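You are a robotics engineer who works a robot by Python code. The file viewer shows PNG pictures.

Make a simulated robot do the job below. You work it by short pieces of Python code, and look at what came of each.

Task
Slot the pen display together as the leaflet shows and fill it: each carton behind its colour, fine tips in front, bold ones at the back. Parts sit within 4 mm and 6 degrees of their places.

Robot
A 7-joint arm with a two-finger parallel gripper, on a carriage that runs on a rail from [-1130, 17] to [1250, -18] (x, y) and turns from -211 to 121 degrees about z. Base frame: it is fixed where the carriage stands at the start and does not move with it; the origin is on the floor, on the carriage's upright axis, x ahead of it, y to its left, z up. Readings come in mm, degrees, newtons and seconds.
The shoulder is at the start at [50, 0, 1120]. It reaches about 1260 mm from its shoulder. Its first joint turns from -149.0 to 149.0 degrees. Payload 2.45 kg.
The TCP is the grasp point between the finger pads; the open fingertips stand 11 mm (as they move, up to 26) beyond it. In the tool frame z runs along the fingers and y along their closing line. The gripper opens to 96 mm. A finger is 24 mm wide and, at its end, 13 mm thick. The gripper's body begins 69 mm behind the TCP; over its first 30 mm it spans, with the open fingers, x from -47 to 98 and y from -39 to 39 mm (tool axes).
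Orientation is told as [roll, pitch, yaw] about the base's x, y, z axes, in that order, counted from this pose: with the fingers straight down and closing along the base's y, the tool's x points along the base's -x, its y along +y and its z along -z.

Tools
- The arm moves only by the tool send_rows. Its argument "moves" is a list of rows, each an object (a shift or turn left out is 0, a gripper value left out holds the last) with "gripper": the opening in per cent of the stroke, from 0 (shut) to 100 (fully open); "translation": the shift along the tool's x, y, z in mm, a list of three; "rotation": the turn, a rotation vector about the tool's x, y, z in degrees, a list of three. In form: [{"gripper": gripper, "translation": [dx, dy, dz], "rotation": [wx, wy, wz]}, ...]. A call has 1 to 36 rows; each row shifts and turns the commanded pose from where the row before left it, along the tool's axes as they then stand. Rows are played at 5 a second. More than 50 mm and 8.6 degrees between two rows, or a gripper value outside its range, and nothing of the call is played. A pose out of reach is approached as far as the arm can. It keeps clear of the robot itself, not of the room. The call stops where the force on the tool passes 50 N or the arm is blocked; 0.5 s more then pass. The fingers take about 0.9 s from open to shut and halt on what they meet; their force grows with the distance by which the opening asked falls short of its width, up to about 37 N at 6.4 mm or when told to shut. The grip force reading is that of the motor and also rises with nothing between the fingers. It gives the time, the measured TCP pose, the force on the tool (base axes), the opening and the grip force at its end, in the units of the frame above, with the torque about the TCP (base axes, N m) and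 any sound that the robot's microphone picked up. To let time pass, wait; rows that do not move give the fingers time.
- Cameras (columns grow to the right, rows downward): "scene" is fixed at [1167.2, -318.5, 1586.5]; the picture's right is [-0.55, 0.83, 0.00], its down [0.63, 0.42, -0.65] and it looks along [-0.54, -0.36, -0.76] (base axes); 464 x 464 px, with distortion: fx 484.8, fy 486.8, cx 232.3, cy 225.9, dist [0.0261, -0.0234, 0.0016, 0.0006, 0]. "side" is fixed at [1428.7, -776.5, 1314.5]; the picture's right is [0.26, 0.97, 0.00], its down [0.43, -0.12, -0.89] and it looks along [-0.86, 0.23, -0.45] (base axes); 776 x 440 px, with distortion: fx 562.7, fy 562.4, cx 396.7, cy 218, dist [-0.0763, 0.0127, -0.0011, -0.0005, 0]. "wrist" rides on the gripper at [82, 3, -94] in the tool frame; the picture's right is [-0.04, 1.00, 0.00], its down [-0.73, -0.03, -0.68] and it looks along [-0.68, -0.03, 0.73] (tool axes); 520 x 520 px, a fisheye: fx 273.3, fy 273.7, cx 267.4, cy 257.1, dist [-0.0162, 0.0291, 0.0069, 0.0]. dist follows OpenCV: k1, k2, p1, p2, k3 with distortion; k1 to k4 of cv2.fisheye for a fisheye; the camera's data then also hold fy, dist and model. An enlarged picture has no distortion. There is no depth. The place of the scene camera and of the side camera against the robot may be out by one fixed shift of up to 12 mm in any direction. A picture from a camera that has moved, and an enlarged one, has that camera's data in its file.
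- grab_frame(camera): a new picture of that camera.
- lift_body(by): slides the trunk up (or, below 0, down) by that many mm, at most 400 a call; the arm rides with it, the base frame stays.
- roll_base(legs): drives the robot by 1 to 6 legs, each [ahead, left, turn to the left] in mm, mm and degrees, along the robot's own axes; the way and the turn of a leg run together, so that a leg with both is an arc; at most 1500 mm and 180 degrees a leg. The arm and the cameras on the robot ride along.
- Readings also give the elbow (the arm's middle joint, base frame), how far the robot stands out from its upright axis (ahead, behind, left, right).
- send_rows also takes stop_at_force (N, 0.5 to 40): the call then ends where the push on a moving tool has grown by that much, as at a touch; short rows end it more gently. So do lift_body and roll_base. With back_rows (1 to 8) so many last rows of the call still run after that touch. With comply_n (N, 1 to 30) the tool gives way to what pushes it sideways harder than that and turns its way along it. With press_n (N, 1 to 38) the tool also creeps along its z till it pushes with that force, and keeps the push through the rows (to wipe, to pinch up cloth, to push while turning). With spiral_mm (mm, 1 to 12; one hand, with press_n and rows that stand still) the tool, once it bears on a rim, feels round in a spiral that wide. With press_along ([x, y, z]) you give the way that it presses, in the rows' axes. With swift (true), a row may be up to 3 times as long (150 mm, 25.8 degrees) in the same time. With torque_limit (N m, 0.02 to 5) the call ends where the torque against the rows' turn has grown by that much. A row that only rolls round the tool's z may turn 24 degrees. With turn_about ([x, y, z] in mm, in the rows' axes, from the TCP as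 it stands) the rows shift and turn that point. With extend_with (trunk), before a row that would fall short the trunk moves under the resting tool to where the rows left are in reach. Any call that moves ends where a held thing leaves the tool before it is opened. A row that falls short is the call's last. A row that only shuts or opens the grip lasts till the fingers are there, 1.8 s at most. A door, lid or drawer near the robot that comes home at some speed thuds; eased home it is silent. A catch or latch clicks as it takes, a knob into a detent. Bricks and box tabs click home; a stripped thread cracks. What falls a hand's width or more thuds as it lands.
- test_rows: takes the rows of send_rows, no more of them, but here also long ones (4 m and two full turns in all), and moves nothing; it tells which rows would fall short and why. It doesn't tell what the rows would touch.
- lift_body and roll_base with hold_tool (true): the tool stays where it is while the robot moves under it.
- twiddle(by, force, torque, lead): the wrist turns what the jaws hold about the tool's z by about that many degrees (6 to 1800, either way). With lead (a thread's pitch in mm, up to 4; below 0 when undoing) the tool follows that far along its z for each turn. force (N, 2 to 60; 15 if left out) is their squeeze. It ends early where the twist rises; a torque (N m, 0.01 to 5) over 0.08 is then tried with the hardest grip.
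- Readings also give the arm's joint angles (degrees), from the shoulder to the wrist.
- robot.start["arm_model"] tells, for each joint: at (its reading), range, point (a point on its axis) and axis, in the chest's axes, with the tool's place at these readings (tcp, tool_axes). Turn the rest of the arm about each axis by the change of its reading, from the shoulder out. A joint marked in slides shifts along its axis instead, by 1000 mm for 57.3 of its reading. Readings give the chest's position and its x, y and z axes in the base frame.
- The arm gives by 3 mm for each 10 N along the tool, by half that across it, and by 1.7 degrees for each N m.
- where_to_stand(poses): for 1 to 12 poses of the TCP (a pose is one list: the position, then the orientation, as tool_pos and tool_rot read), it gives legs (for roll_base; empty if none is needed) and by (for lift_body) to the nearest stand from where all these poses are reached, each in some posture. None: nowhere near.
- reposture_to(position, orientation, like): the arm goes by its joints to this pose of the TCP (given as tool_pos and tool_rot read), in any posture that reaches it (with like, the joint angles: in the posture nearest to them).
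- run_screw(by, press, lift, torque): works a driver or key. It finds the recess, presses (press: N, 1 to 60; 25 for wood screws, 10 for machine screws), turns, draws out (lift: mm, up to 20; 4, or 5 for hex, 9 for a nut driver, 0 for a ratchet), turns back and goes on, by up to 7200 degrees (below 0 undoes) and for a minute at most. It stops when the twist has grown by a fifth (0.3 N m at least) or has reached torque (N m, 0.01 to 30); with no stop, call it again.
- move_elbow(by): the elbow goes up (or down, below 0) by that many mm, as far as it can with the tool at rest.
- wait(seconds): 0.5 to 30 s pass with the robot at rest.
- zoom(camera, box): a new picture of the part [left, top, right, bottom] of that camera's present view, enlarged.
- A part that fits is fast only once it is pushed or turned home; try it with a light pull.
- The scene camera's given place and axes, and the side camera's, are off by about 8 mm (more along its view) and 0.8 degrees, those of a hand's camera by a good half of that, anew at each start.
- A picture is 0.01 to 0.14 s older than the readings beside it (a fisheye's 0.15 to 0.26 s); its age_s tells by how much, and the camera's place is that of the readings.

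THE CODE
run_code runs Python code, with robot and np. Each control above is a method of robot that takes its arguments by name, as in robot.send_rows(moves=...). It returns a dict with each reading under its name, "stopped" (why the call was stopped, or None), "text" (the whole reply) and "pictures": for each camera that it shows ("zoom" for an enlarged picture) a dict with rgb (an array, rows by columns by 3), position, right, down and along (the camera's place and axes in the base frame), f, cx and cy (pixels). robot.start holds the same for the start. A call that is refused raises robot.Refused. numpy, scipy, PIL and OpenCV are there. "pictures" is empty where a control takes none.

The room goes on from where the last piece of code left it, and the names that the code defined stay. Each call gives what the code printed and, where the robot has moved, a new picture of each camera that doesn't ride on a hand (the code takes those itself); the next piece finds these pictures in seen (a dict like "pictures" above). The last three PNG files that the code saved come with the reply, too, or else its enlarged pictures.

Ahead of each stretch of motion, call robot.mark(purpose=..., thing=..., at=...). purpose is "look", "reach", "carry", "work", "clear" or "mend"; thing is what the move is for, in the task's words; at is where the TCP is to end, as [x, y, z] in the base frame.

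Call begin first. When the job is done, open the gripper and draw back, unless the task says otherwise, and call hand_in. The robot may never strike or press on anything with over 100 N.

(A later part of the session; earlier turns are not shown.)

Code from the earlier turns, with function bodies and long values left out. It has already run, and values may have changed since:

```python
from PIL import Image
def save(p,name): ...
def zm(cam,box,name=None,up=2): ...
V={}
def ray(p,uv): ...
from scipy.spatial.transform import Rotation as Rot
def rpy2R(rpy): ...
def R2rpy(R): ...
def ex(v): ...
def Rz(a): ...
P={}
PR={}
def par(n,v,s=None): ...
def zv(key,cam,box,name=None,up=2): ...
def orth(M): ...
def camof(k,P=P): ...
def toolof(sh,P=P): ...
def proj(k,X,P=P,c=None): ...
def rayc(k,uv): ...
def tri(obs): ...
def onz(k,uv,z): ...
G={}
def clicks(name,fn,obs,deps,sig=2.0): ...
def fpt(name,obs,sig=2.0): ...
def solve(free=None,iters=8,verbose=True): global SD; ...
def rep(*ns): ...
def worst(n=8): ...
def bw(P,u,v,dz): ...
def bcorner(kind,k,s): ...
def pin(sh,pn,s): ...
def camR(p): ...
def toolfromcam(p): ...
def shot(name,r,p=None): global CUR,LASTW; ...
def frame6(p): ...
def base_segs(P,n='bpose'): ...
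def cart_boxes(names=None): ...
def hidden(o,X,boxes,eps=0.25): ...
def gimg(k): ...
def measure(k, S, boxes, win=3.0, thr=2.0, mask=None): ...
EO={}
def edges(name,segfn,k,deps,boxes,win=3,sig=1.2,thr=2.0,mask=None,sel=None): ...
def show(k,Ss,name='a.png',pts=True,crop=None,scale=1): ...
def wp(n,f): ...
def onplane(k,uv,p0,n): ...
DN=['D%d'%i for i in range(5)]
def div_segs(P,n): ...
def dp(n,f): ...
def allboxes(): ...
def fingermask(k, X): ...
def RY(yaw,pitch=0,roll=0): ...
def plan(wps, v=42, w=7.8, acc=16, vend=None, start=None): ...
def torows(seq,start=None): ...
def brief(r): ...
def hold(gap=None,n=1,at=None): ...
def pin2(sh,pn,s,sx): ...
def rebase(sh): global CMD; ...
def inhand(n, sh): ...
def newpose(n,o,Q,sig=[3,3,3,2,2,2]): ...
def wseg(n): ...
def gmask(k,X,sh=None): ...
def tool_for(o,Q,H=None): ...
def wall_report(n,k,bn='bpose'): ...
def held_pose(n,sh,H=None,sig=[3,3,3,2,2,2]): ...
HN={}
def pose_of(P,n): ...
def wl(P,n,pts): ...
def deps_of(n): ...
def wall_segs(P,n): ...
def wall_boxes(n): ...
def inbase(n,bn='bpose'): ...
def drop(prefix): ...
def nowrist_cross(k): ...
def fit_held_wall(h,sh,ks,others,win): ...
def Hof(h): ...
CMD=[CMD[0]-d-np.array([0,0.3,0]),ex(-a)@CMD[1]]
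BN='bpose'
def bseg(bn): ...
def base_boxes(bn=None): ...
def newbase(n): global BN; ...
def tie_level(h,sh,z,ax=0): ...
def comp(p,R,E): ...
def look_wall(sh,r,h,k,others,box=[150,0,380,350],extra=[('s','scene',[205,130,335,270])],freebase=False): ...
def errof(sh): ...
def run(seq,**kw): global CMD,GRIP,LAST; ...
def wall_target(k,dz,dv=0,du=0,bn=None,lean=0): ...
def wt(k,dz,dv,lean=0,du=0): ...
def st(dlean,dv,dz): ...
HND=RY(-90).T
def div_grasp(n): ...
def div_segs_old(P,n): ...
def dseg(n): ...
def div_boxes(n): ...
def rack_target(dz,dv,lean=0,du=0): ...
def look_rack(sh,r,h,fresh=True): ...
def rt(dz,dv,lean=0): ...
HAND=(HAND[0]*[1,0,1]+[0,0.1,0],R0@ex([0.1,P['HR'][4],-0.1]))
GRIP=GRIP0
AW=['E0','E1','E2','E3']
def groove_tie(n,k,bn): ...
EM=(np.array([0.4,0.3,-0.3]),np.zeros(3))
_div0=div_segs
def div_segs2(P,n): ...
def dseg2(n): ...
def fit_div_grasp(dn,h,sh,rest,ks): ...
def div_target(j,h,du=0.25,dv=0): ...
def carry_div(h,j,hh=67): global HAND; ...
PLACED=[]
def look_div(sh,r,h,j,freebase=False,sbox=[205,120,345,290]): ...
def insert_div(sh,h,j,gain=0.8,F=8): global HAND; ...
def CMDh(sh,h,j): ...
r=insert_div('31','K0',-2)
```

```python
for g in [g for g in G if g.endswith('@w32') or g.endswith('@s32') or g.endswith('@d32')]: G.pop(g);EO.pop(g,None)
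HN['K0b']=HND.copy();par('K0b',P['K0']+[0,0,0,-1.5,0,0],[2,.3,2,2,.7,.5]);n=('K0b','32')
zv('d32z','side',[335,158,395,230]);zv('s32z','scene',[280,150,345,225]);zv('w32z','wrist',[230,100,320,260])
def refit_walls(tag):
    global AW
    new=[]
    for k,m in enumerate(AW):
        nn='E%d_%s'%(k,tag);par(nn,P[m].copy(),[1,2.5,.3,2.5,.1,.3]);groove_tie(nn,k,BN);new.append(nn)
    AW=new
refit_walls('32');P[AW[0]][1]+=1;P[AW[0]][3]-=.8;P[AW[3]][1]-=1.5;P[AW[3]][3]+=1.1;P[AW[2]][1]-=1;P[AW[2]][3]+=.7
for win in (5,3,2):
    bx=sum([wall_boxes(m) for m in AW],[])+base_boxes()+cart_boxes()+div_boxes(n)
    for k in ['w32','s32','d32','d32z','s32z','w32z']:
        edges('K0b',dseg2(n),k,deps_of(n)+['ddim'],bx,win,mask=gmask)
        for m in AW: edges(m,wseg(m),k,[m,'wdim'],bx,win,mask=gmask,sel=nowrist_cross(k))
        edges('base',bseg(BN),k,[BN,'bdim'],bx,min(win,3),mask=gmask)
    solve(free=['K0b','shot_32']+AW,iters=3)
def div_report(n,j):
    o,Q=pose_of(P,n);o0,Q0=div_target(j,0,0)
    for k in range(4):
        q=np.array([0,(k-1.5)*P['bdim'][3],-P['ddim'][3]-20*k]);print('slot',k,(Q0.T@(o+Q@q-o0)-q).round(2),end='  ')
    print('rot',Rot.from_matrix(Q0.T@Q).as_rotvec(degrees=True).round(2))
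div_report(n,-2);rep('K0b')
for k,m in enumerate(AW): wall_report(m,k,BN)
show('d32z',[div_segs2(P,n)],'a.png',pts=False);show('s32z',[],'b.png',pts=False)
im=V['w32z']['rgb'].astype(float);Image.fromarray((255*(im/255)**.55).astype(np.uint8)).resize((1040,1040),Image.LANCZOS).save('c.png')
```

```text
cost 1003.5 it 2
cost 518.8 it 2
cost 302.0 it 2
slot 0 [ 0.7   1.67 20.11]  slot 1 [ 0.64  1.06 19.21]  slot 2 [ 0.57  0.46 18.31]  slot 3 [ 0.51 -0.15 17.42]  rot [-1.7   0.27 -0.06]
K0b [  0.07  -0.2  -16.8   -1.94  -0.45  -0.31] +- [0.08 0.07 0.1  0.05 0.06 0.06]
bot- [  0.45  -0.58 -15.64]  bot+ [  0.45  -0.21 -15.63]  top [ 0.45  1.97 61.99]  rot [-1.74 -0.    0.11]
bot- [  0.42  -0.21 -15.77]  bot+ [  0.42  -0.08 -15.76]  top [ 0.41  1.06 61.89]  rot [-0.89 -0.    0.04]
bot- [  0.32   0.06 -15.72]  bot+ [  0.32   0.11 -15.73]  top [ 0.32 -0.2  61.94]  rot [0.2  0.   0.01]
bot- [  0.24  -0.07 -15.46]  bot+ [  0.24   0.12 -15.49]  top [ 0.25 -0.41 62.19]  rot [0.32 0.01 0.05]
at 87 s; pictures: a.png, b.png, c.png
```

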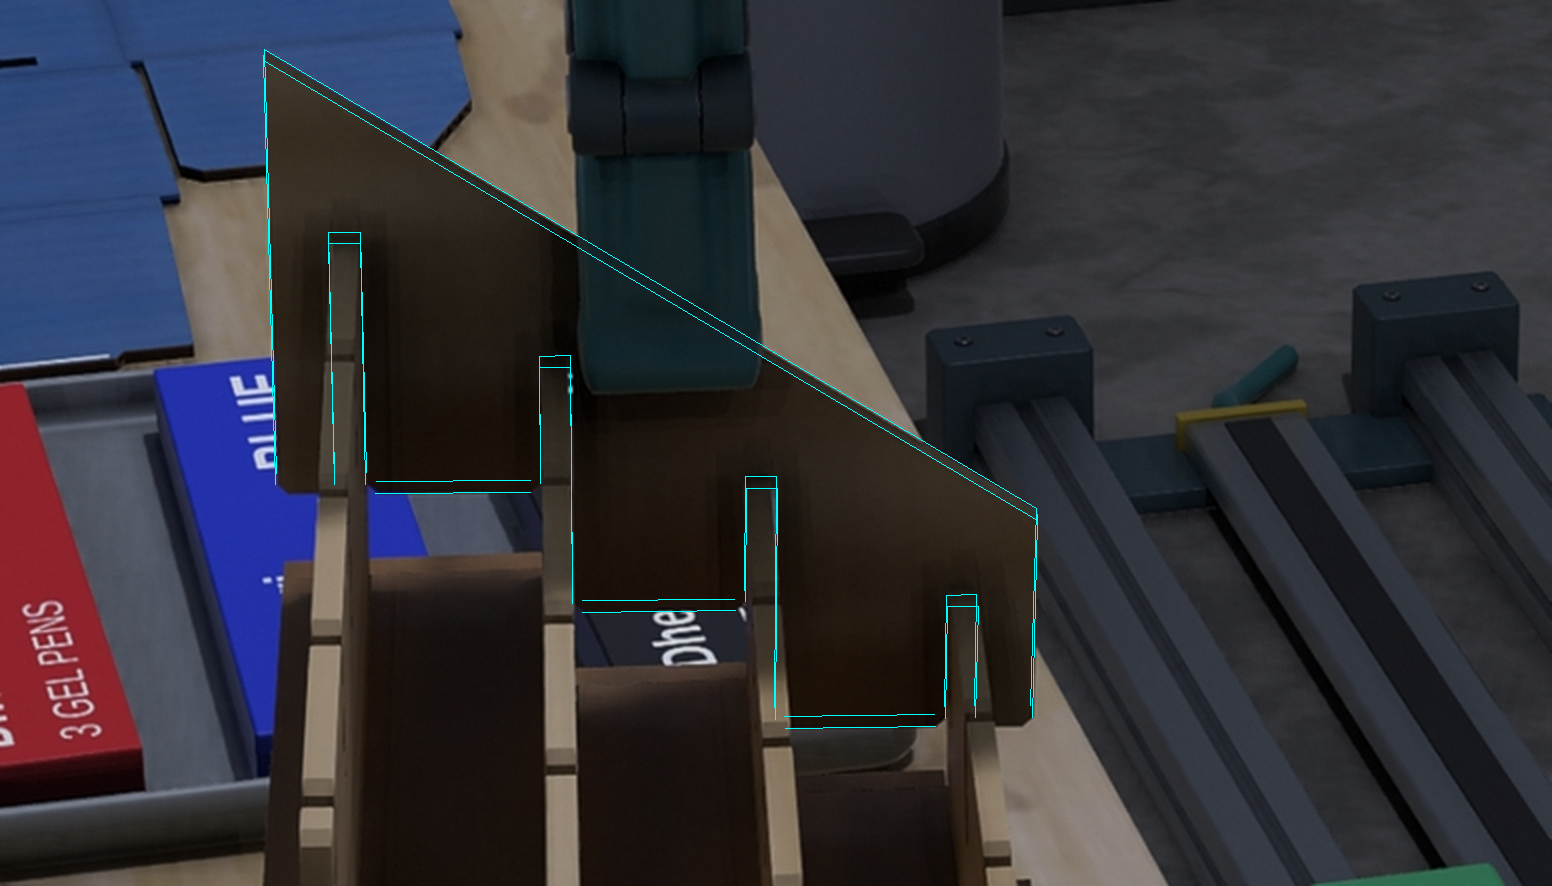

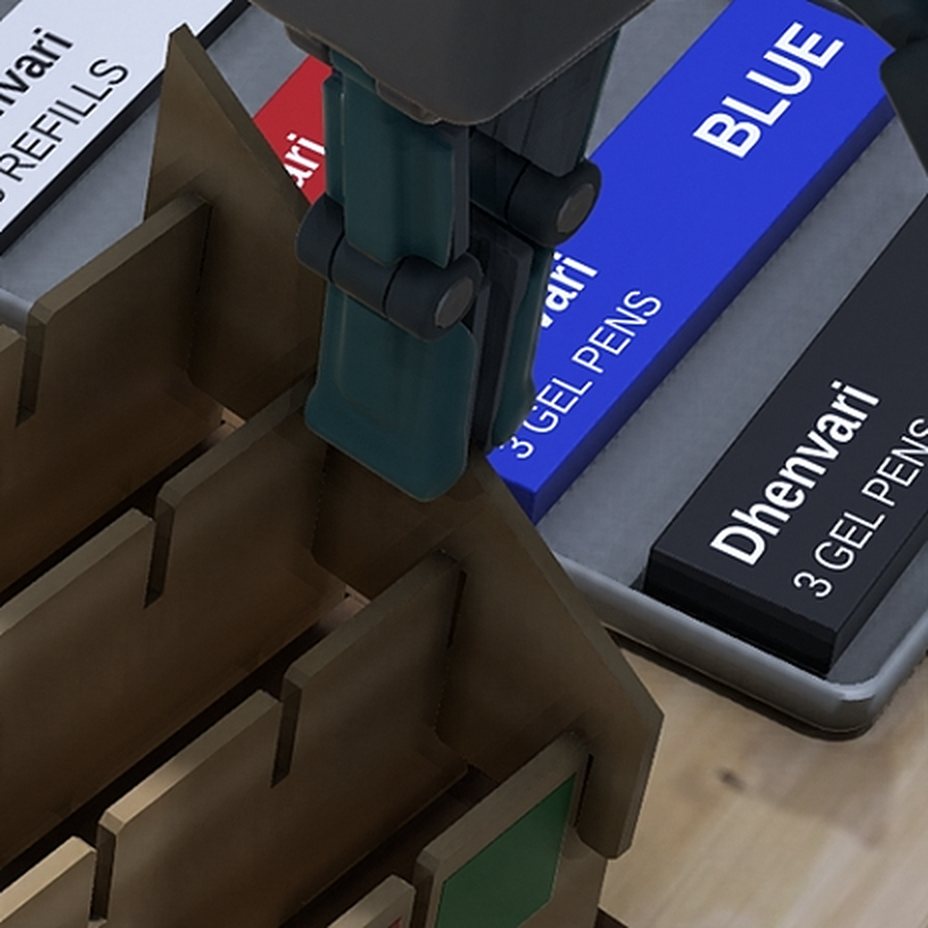

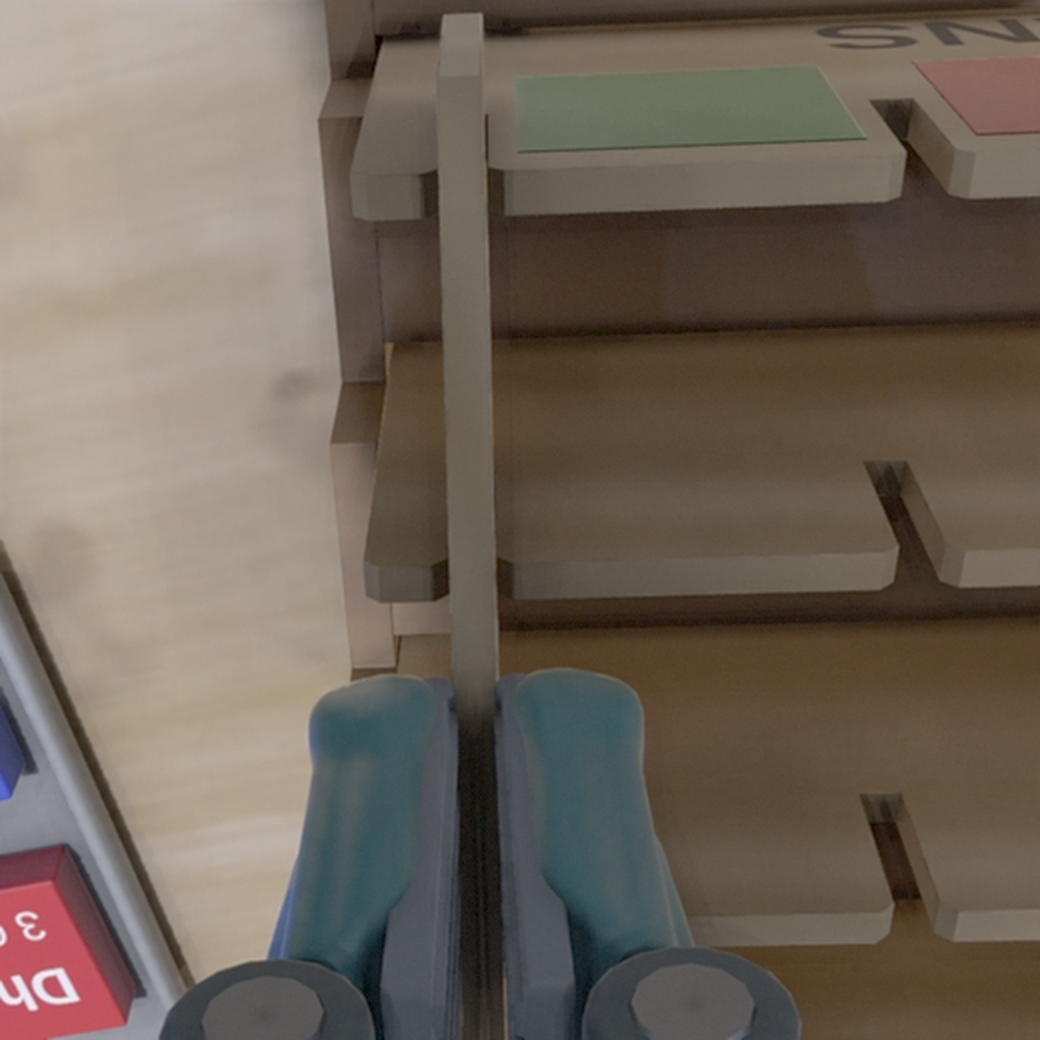

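```python
E=errof('32');HAND=Hof('K0b')
def dt(j,h,du=0.0):
    p,R=comp(*tool_for(*div_target(j,h,du)),E);return (p,R,GRIP)
s1=dt(-2,18.5,-0.1)
seq=[s1]+plan([(dt(-2,-3,-0.1)[0],None,0,None)],v=4,acc=4,start=[s1[0],s1[1]])
r=run(seq,stop_at_force=10)
def look_div2(sh,r,hprev,h,j,sbox=[205,120,345,290],dbox=[315,150,405,250],freebase=False):
    HN[h]=HND.copy();par(h,P[hprev].copy(),[1.5,.2,1.5,2,.5,.3]);n=(h,sh)
    shot(sh,r);zv('w'+sh,'wrist',[140,60,400,360]);zv('s'+sh,'scene',sbox);zv('d'+sh,'side',dbox);ks=['w'+sh,'s'+sh,'d'+sh]
    if freebase: newbase('b'+sh)
    refit_walls(sh)
    for k,m in enumerate(AW):
        o,Q=wall_target(k,-15.4,0,0.2);P[m][:]=[*o,0,0,P[BN][2]];PR[m][0][:]=P[m]
    for win in (6,4,2):
        bx=sum([wall_boxes(m) for m in AW],[])+base_boxes()+cart_boxes()+sum([div_boxes(m) for m in PLACED+[n]],[])
        for k in ks:
            edges(h,dseg2(n),k,deps_of(n)+['ddim'],bx,win,mask=gmask)
            for m in AW: edges(m,wseg(m),k,[m,'wdim'],bx,min(win,4),mask=gmask,sel=nowrist_cross(k))
            edges('base',bseg(BN),k,[BN,'bdim'],bx,min(win,4),mask=gmask)
        solve(free=[h,'shot_'+sh]+AW+([BN] if freebase else []),iters=3,verbose=win==2)
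    div_report(n,j);print('H',P[h].round(2),'err',[e.round(2) for e in errof(sh)],P['shot_'+sh].round(2),P[BN].round(2))
    for k,m in enumerate(AW): wall_report(m,k,BN)
    S=[div_segs2(P,n)]+[wall_segs(P,m) for m in AW]
    show(ks[1],S[:1],'b.png',pts=False);show(ks[2],S[:1],'c.png',pts=False)
look_div2('33',r,'K0b','K0c',-2)
```

```text
t 89.3 pos [506.7, -594.8, 907.1] rot [-0.2, 1.9, -100.7] F [1.2, -0.4, 7.6] T [0.07, -0.16, -0.02] gap 3.9 gf 35.0 stop None | cmd [ 504.6  -597.68  902.37] [  -0.64    1.87 -100.62]
    ["joints allow a turn about the tool's z of: [140.0, -190.0]"]
cost 147.4 it 2
slot 0 [0.85 0.51 1.43]  slot 1 [0.99 0.52 1.44]  slot 2 [1.12 0.53 1.46]  slot 3 [1.26 0.54 1.48]  rot [ 0.03 -0.18 -0.13]
H [ -0.01  -0.25 -16.48  -1.93  -0.43  -0.31] err [array([1.45, 1.33, 3.91]), array([ 0.02, -0.41, -0.04])] [-1.    0.16  0.68  0.02 -0.03 -0.06] [ 583.61 -658.83  -10.82  852.25]
bot- [  0.14  -0.55 -15.58]  bot+ [  0.14  -0.14 -15.58]  top [ 0.13  1.09 62.07]  rot [-1.06 -0.    0.12]
bot- [  0.93  -0.26 -15.26]  bot+ [  0.93  -0.01 -15.27]  top [ 0.93  0.91 62.39]  rot [-0.77  0.    0.07]
bot- [  0.56   0.12 -15.28]  bot+ [  0.56   0.08 -15.29]  top [ 0.56  0.93 62.37]  rot [-0.61  0.   -0.01]
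bot- [ -0.57   0.04 -15.86]  bot+ [ -0.57  -0.22 -15.87]  top [-0.57  0.52 61.8 ]  rot [-0.45  0.   -0.07]
at 89 s; pictures: scene, side, b.png, c.png
```

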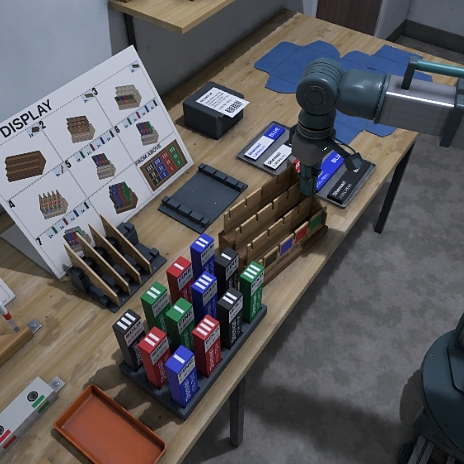

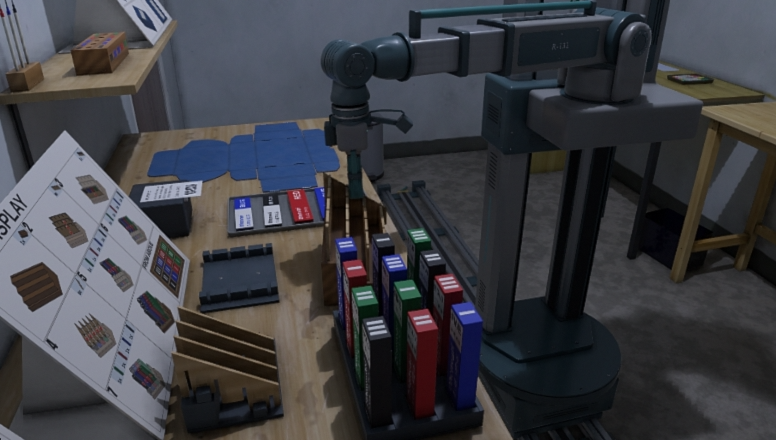

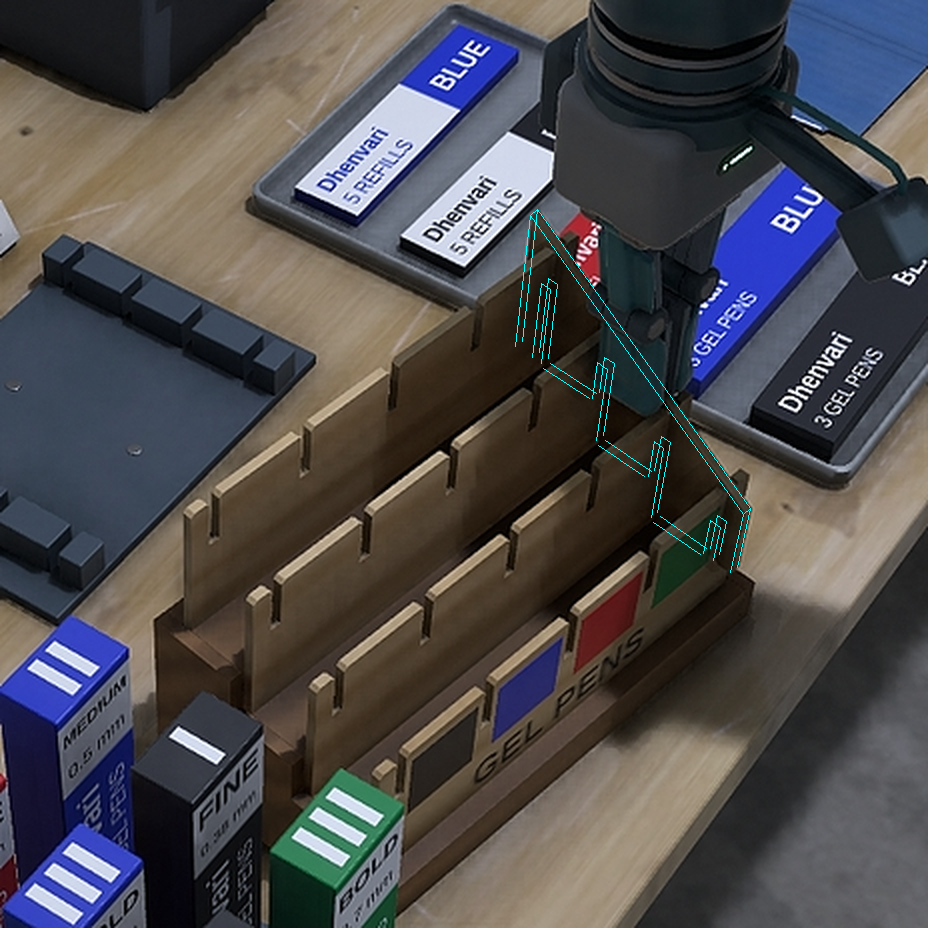

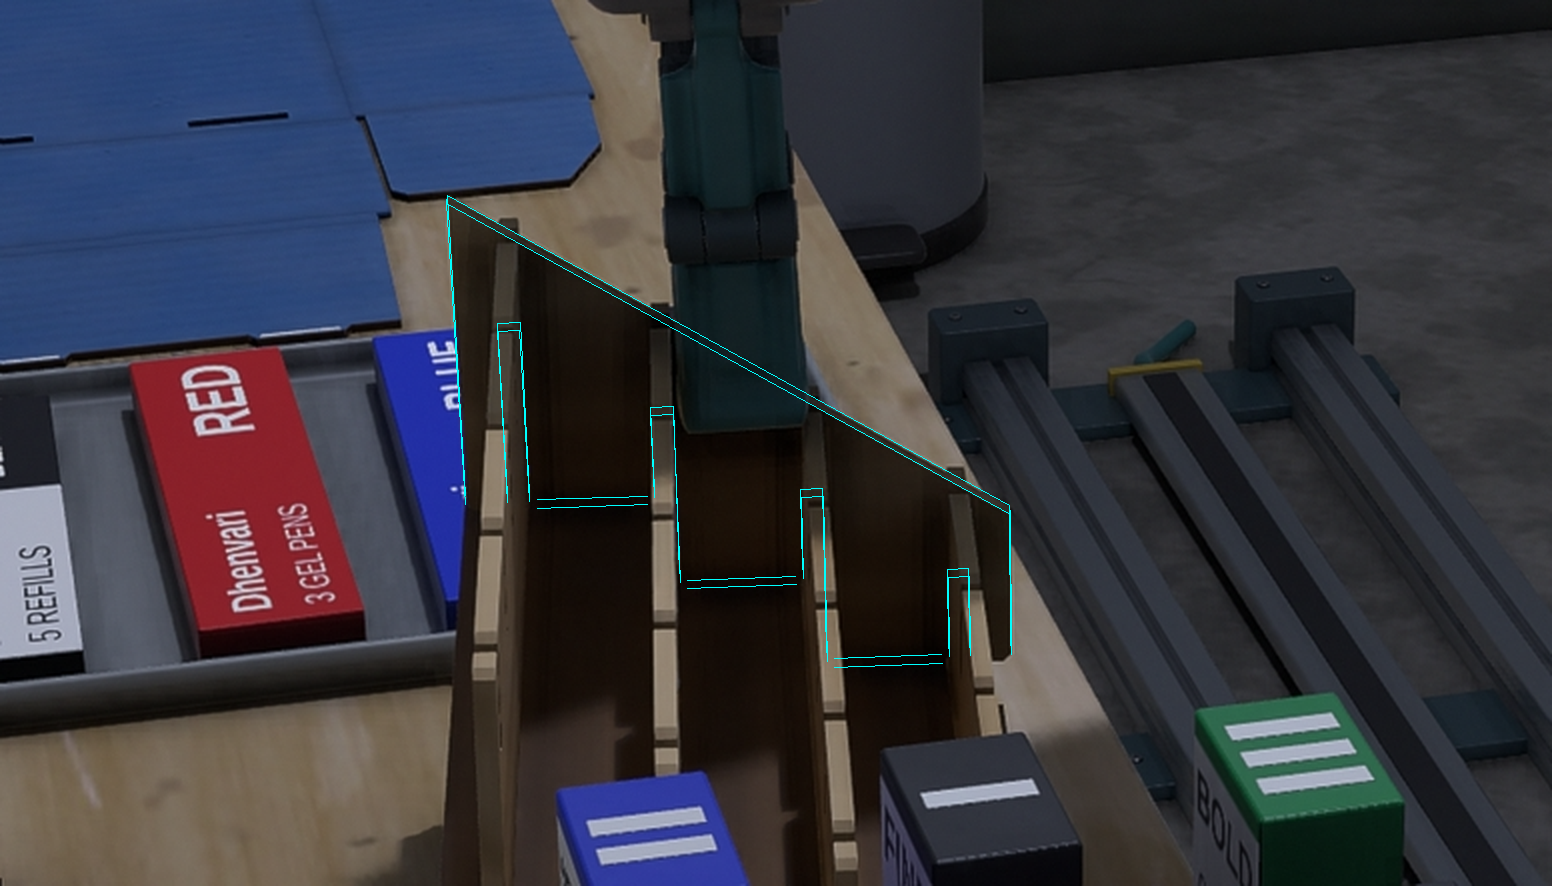

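```python
GL=np.array([0,3.0,-12.2]);EM=(np.array([0.3,0.0,-0.5]),np.zeros(3))
def release_and_grasp_div(dn,ease=2.0,gap=14):
    global GRIP
    c=CMD[0]+[0,0,ease];R_=CMD[1].copy()
    robot.mark(purpose='clear',thing='divider',at=[float(c[0]),float(c[1]),965.])
    r=run([(c,R_,GRIP),(c,R_,gap/.96)] if ease else [(c,R_,gap/.96)])
    g,Rg=div_grasp(dn)
    robot.mark(purpose='reach',thing='divider',at=[float(x) for x in g])
    g,Rg=comp(g,Rg,EM)
    seq=plan([(c+Rz(-11)@[0,2,30],None,5,None),([c[0],c[1],978],None,22,16),([g[0],g[1],975],Rg,45,None),(g,None,0,None)],v=45,w=8.2,vend=9)
    print(len(seq));return run(seq+[seq[-1],(seq[-1][0],seq[-1][1],0.)])
r=release_and_grasp_div('D1')
shot('34',r);zv('w34a','wrist',[170,60,400,360]);zv('d34','side',[165,260,300,400])
fit_div_grasp('D1','K1','34',DN[2:],['w34a','d34'])
def check_display(tag,newj=None,sbox=[215,150,345,290]):
    global PLACED
    zv('sx'+tag,'scene',sbox);zv('dx'+tag,'side',[315,160,405,260]);ks=['sx'+tag,'dx'+tag]
    newbase('b'+tag);refit_walls(tag)
    for k,m in enumerate(AW):
        o,Q=wall_target(k,-15.4,0,0.2);P[m][:]=[*o,0,0,P[BN][2]];PR[m][0][:]=P[m]
    if newj is not None: JS.append(newj)
    PLACED=[]
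    for j in JS:
        n='F%d_%s'%(j,tag);newpose(n,*div_target(j,0),[.7,1.5,3,1.5,.5,.3]);PLACED.append(n)
    for win in (5,3,2):
        bx=sum([wall_boxes(m) for m in AW],[])+base_boxes()+cart_boxes()+sum([div_boxes(m) for m in PLACED],[])
        for k in ks:
            for n in PLACED: edges(n,dseg2(n),k,[n,'ddim'],bx,win,mask=gmask)
            for m in AW: edges(m,wseg(m),k,[m,'wdim'],bx,min(win,4),mask=gmask,sel=nowrist_cross(k))
            edges('base',bseg(BN),k,[BN,'bdim'],bx,min(win,4),mask=gmask)
        solve(free=PLACED+AW+[BN],iters=3,verbose=win==2)
    print(P[BN].round(2))
    for n,j in zip(PLACED,JS): div_report(n,j)
    for k,m in enumerate(AW): wall_report(m,k,BN)
    show(ks[0],[div_segs2(P,n) for n in PLACED],'b.png',pts=False);show(ks[1],[div_segs2(P,n) for n in PLACED],'c.png',pts=False)
JS=[]
check_display('34',-2)
```

```text
t 90.4 pos [506.3, -594.7, 907.5] rot [-0.5, 2.0, -100.6] F [-0.4, 0.2, 5.8] T [0.0, -0.06, 0.03] gap 14.2 gf 0.2 stop None | cmd [ 504.6  -597.68  904.37] [  -0.64    1.87 -100.62]
    ["joints allow a turn about the tool's z of: [140.0, -190.0]"]
16
t 94.5 pos [798.5, -829.3, 876.0] rot [0.2, 0.3, -91.0] F [-0.3, 0.0, -0.7] T [0.02, -0.03, 0.01] gap 4.0 gf 34.0 stop None | cmd [ 797.31 -828.93  875.68] [  0.     0.   -90.92]
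    ['mean force: [0.18, -0.19, -0.23]', "joints allow a turn about the tool's z of: [140.0, -200.0]"]
cost 26.5 it 2
H [ -2.37   0.12 -12.23  -0.44  -0.03   0.13] tcp in divider frame [ -0.12   2.46 -12.21] err (array([ 0.22980337, -0.49420149, -0.24953725]), array([ 0.43971509, -0.33341377, -0.08727612])) [-1.47 -0.14 -0.19 -0.01  0.04  0.05]
cost 124.6 it 2
[ 584.1  -658.82  -10.82  852.25]
slot 0 [-0.27 -0.07 -0.32]  slot 1 [-0.2 -0.  -0.2]  slot 2 [-0.13  0.07 -0.09]  slot 3 [-0.05  0.14  0.02]  rot [ 0.21 -0.2  -0.01]
bot- [ -0.16  -0.06 -15.63]  bot+ [ -0.16  -0.03 -15.64]  top [-0.16 -0.23 62.03]  rot [0.14 0.   0.01]
bot- [  0.04  -0.36 -15.51]  bot+ [  0.04  -0.2  -15.51]  top [ 0.04 -0.15 62.15]  rot [-0.1  -0.    0.05]
bot- [  0.24   0.23 -15.34]  bot+ [  0.24  -0.08 -15.34]  top [ 0.24 -0.01 62.32]  rot [ 0.06  0.   -0.09]
bot- [  0.16   0.01 -15.44]  bot+ [  0.16   0.02 -15.44]  top [ 0.16 -0.1  62.22]  rot [0.08 0.   0.  ]
at 95 s; pictures: scene, side, a.png, b.png, c.png
```

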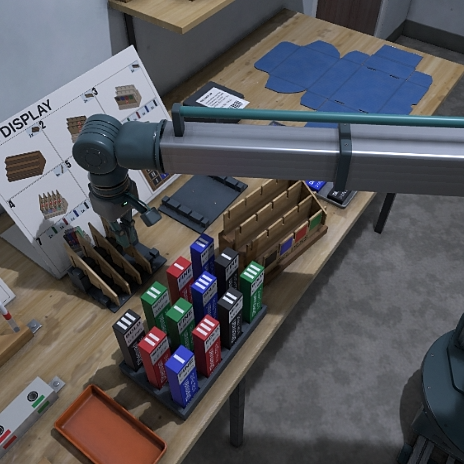

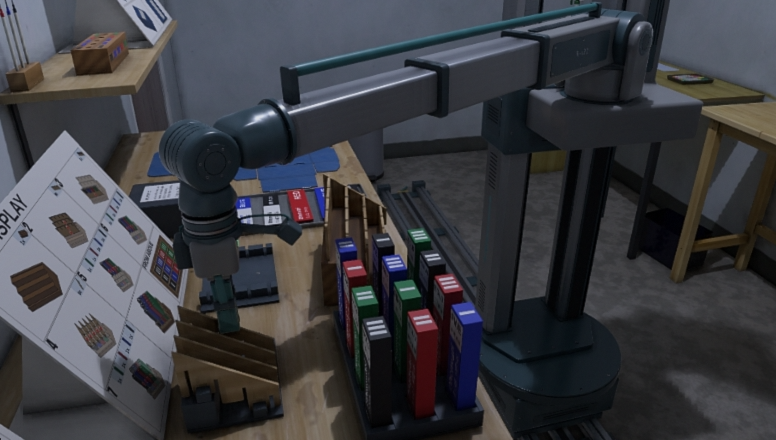

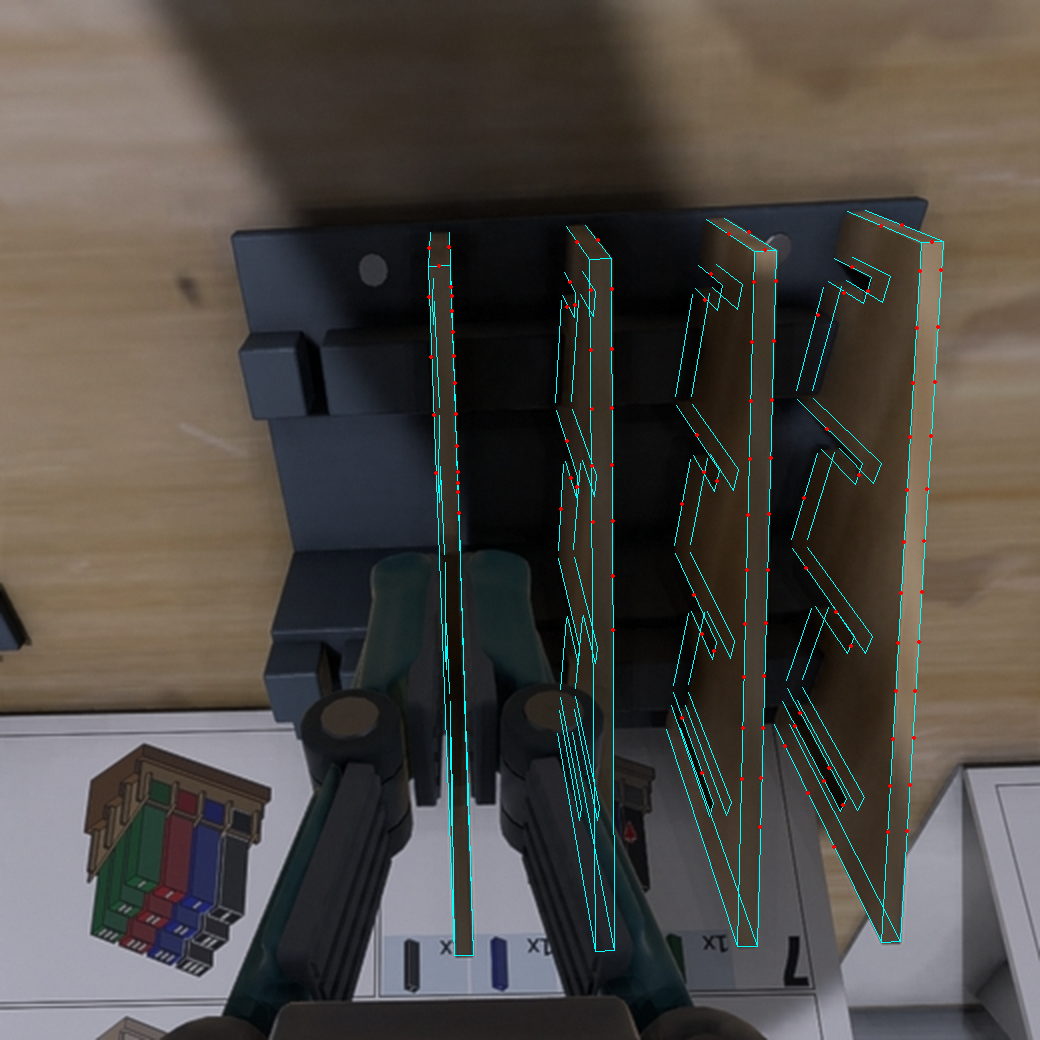

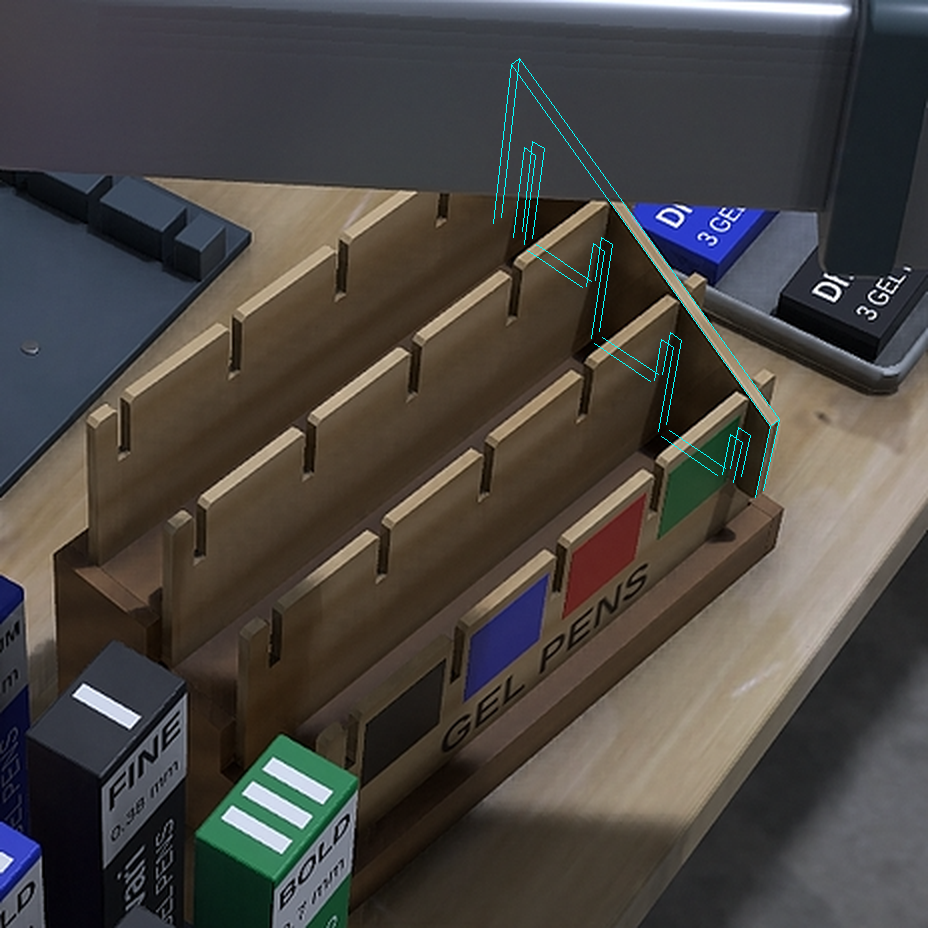

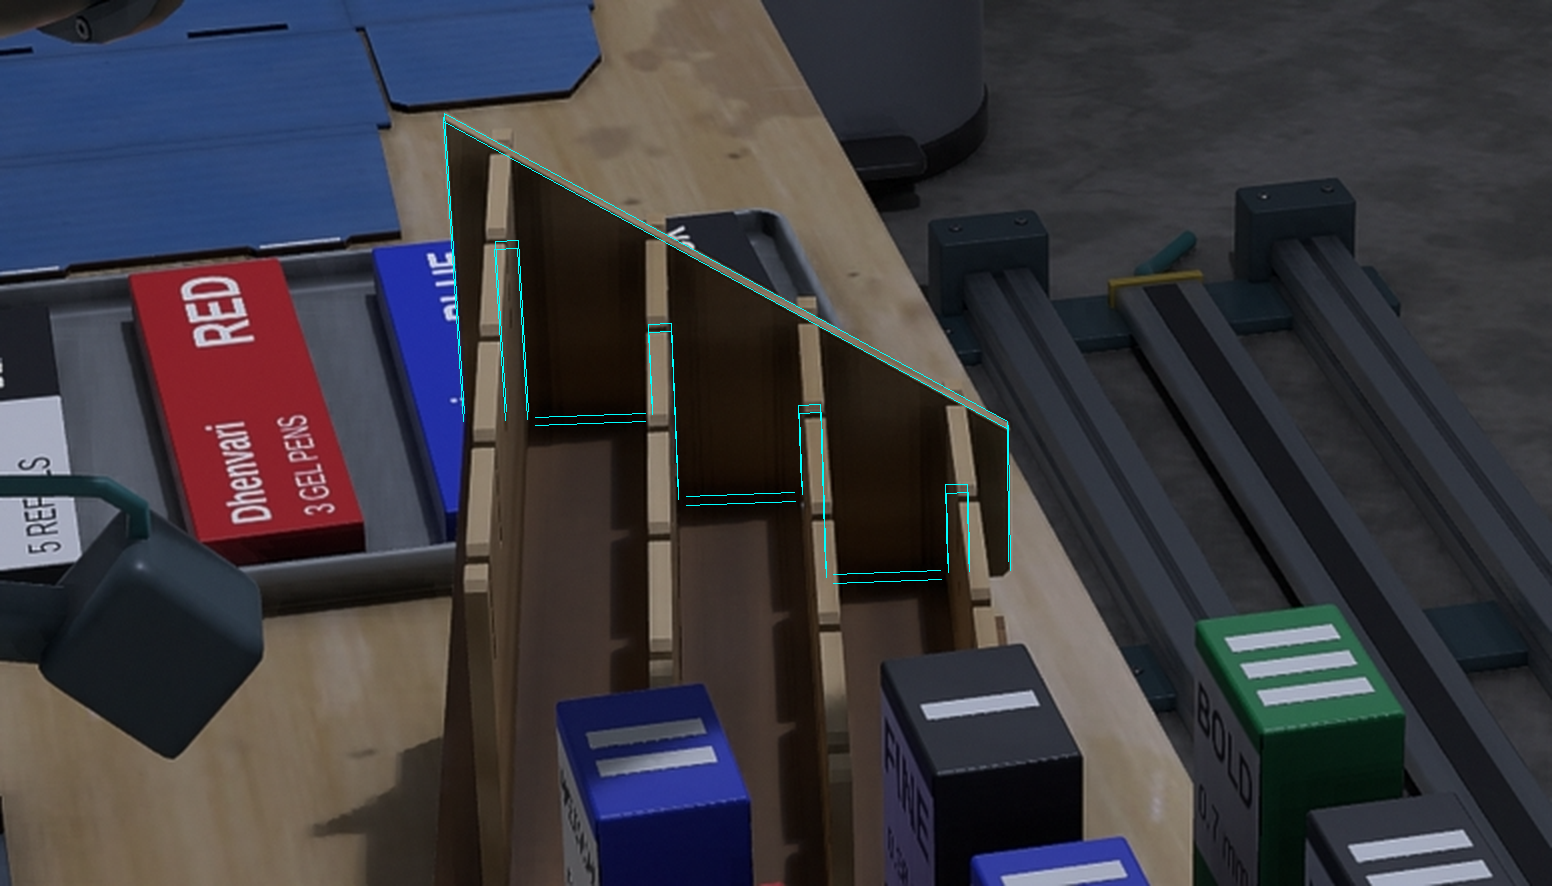

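```python
def div_target(j,h,du=0.05,dv=0):
    x,y,a,z=P[BN];pt=P['bdim'][3];ztop=62.25+P['ddim'][3]-P['wdim'][5]
    return np.array([x,y,z])+Rz(a)@np.array([j*P['wdim'][3]+du,1.5*pt+dv,ztop+h]),Rz(a)
def carry_div(h,j,hh=67,zt=1026,midx=None):
    global HAND
    HAND=Hof(h);HAND=(HAND[0],HND@ex([P[h][3],P[h][4]*.5,P[h][5]*.5]))
    pT,RT=comp(*tool_for(*div_target(j,hh)),EM);pE,_=tool_for(*div_target(j,0))
    c=CMD[0].copy();mid=np.array([midx or min(c[0]-40,(c[0]+pT[0])/2+40),c[1]+25,zt])
    seq=plan([(c+[0,0,45],None,20,None),(mid,None,45,None),([pT[0],pT[1],zt],RT,30,None),(pT,None,0,None)],v=44,vend=9)
    bx=sum([wall_boxes(m) for m in AW],[])+cart_boxes()+sum([div_boxes(m) for m in PLACED],[])
    dmin=1e9;prev=(CMD[0],CMD[1])
    for p_,R_,g_ in seq[:-3]:
        for s in np.linspace(0,1,8):
            pp=prev[0]*(1-s)+p_*s;o=pp+R_@HAND[0];Q=R_@HAND[1]
            for q in ([0,56,-109],[0,35,-109],[0,17,-109],[0,-13,-89],[0,-56,-69]):
                X=o+Q@q
                for cc,Rr,lo,hi in bx:
                    a=(X-cc)@Rr;dmin=min(dmin,np.linalg.norm(np.maximum(0,np.maximum(lo-a,a-hi))))
        prev=(p_,R_)
    print(len(seq),'clearance',round(dmin,1))
    assert dmin>8
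    robot.mark(purpose='carry',thing='divider',at=[float(x) for x in pE])
    return run(seq+[seq[-1]])
r=carry_div('K1',-1)
look_div('35',r,'K1',-1)
```

```text
15 clearance 14.7
t 97.9 pos [548.7, -604.6, 978.9] rot [0.2, 0.3, -100.9] F [-0.2, 0.7, -1.0] T [0.0, 0.0, 0.01] gap 4.0 gf 34.7 stop None | cmd [ 549.1  -603.11  976.6 ] [  -0.01    0.44 -100.89]
    ["joints allow a turn about the tool's z of: [140.0, -200.0]"]
cost 178.9 it 2
back-bot [ 0.03 -1.15 70.21]  front-bot [ 0.19 -1.12 70.28]  top [-0.08 -1.18 70.25]  rot [ 0.04 -0.19 -0.02]
H [ -2.02   0.11 -11.87  -0.42  -0.07   0.17] err [array([-0.13, -1.5 ,  3.1 ]), array([-0.  , -0.13, -0.13])] [-0.7  -0.43  1.11  0.04 -0.02 -0.06] [ 584.1  -658.82  -10.82  852.25]
at 98 s; pictures: scene, side, a.png, b.png, c.png
```

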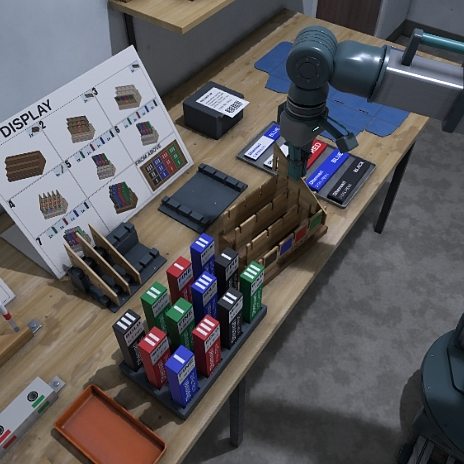

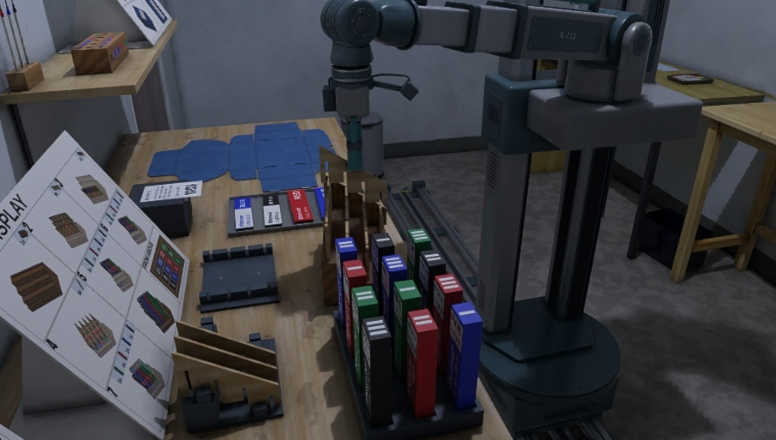

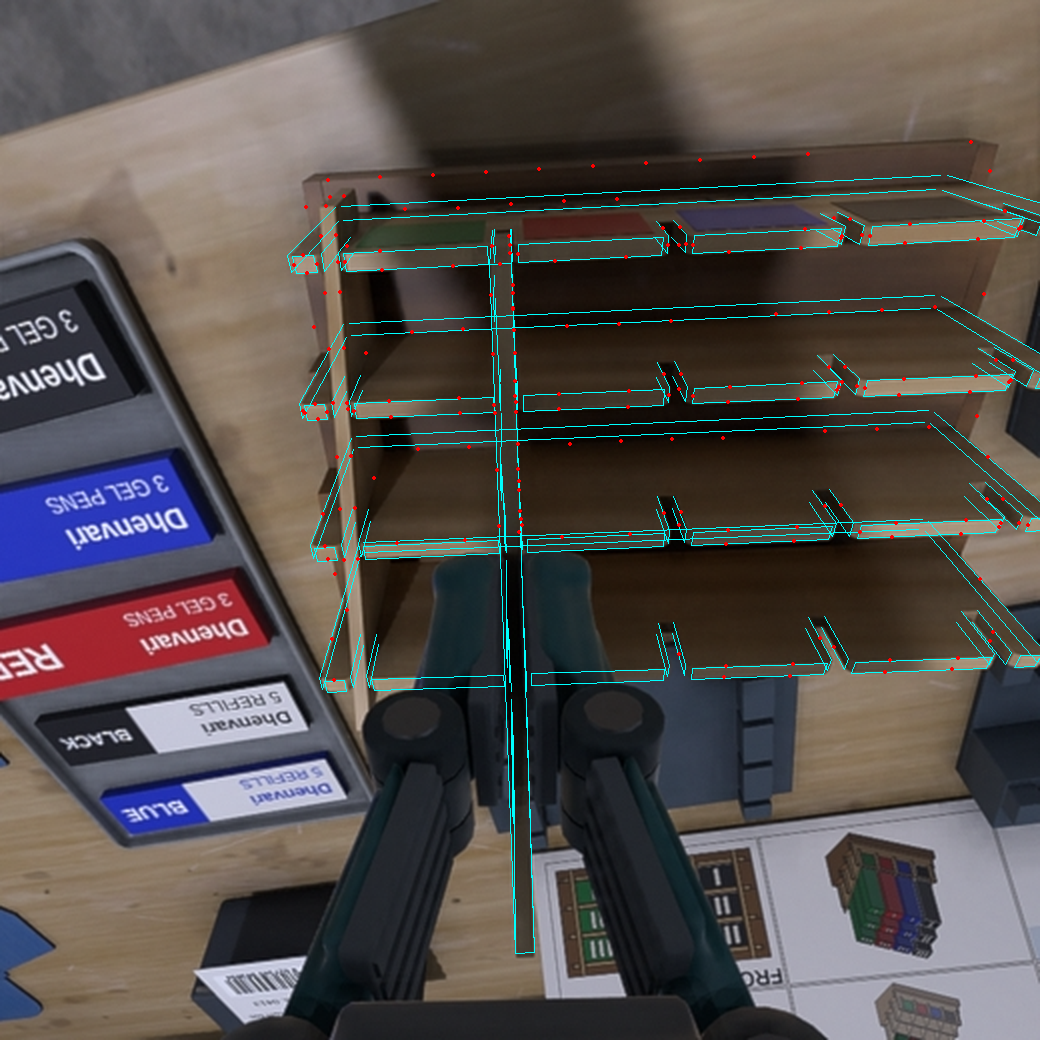

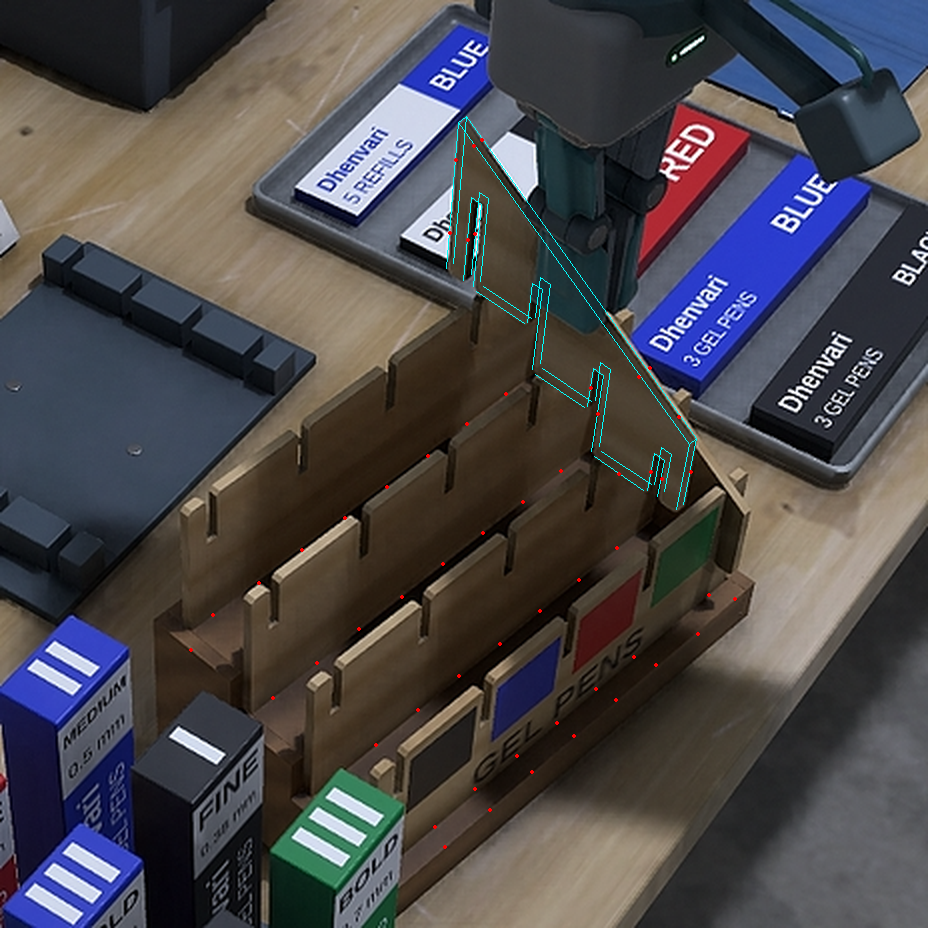

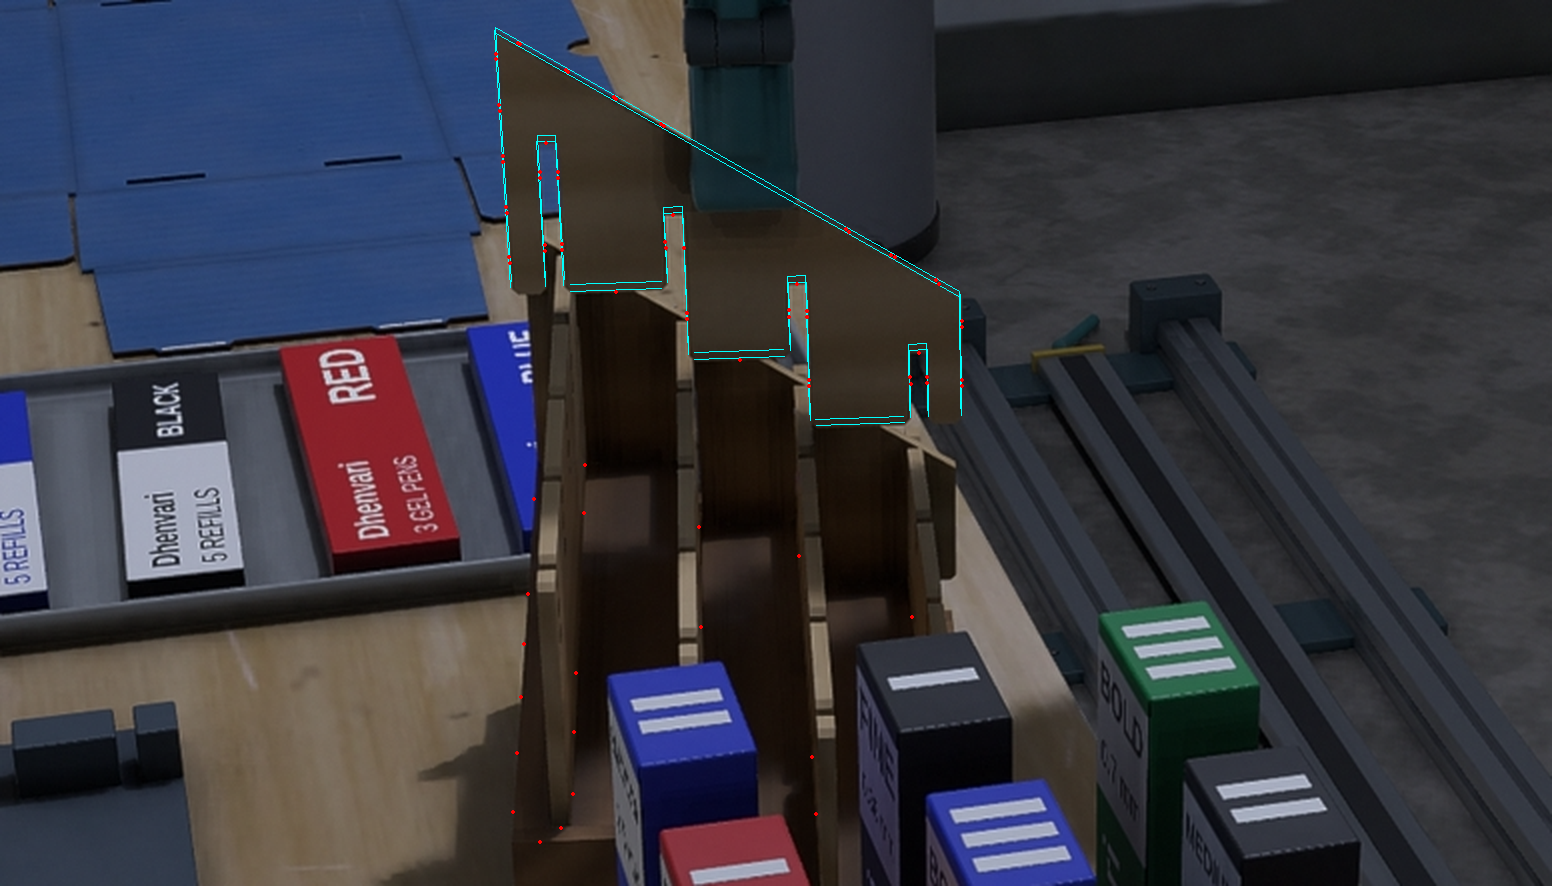

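```python
def insert_div(sh,h,j,gain=0.5,F=12):
    global HAND
    E=errof(sh);HAND=Hof(h);E=(E[0]*gain+EM[0]*(1-gain),E[1]*gain)
    p1,R1=comp(*tool_for(*div_target(j,60)),E);p1[2]=CMD[0][2]-3;p2,_=comp(*tool_for(*div_target(j,-3.0)),E)
    seq=[(p1,R1,GRIP)]+plan([(p2,None,0,None)],v=5,acc=12,vend=4,start=[p1,R1])
    return run(seq,stop_at_force=F)
r=insert_div('35','K1',-1)
look_div2('36',r,'K1','K1b',-1)
```

```text
t 101.9 pos [551.0, -602.4, 909.8] rot [0.1, 0.2, -100.9] F [-3.0, -2.3, 1.9] T [0.03, 0.04, -0.02] gap 4.0 gf 34.5 stop stopped in row 16: the force on the tool changed by as much as was asked; the commanded pose now lies on the row's line, as far along as the tool got | cmd [ 549.25 -602.71  909.3 ] [  -0.14    0.41 -100.93]
    ["joints allow a turn about the tool's z of: [140.0, -200.0]", "stopped in row 16: the force on the tool changed by as much as was asked; the commanded pose now lies on the row's line, as far along as the tool got"]
cost 141.1 it 2
slot 0 [0.53 0.63 0.6 ]  slot 1 [0.62 0.56 0.49]  slot 2 [0.7  0.48 0.37]  slot 3 [0.79 0.41 0.26]  rot [-0.21 -0.13 -0.07]
H [ -2.68   0.09 -12.74  -0.49  -0.05   0.12] err [array([ 0.86,  0.5 , -0.29]), array([-0.17, -0.19, -0.08])] [-1.12 -0.24  0.35  0.05  0.01 -0.01] [ 584.1  -658.82  -10.82  852.25]
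bot- [ -0.19  -0.05 -15.47]  bot+ [ -0.19  -0.02 -15.47]  top [-0.19  1.19 62.18]  rot [-0.9   0.    0.01]
bot- [  0.25   0.07 -15.35]  bot+ [  0.25  -0.17 -15.35]  top [ 0.25  1.02 62.3 ]  rot [-0.79 -0.   -0.07]
bot- [  0.4    0.27 -15.39]  bot+ [  0.4   -0.09 -15.37]  top [ 0.39  0.86 62.28]  rot [-0.57 -0.   -0.1 ]
bot- [  0.14  -0.01 -15.26]  bot+ [  0.14  -0.04 -15.25]  top [ 0.14  0.99 62.4 ]  rot [-0.75 -0.   -0.01]
at 102 s; pictures: scene, side, b.png, c.png
```

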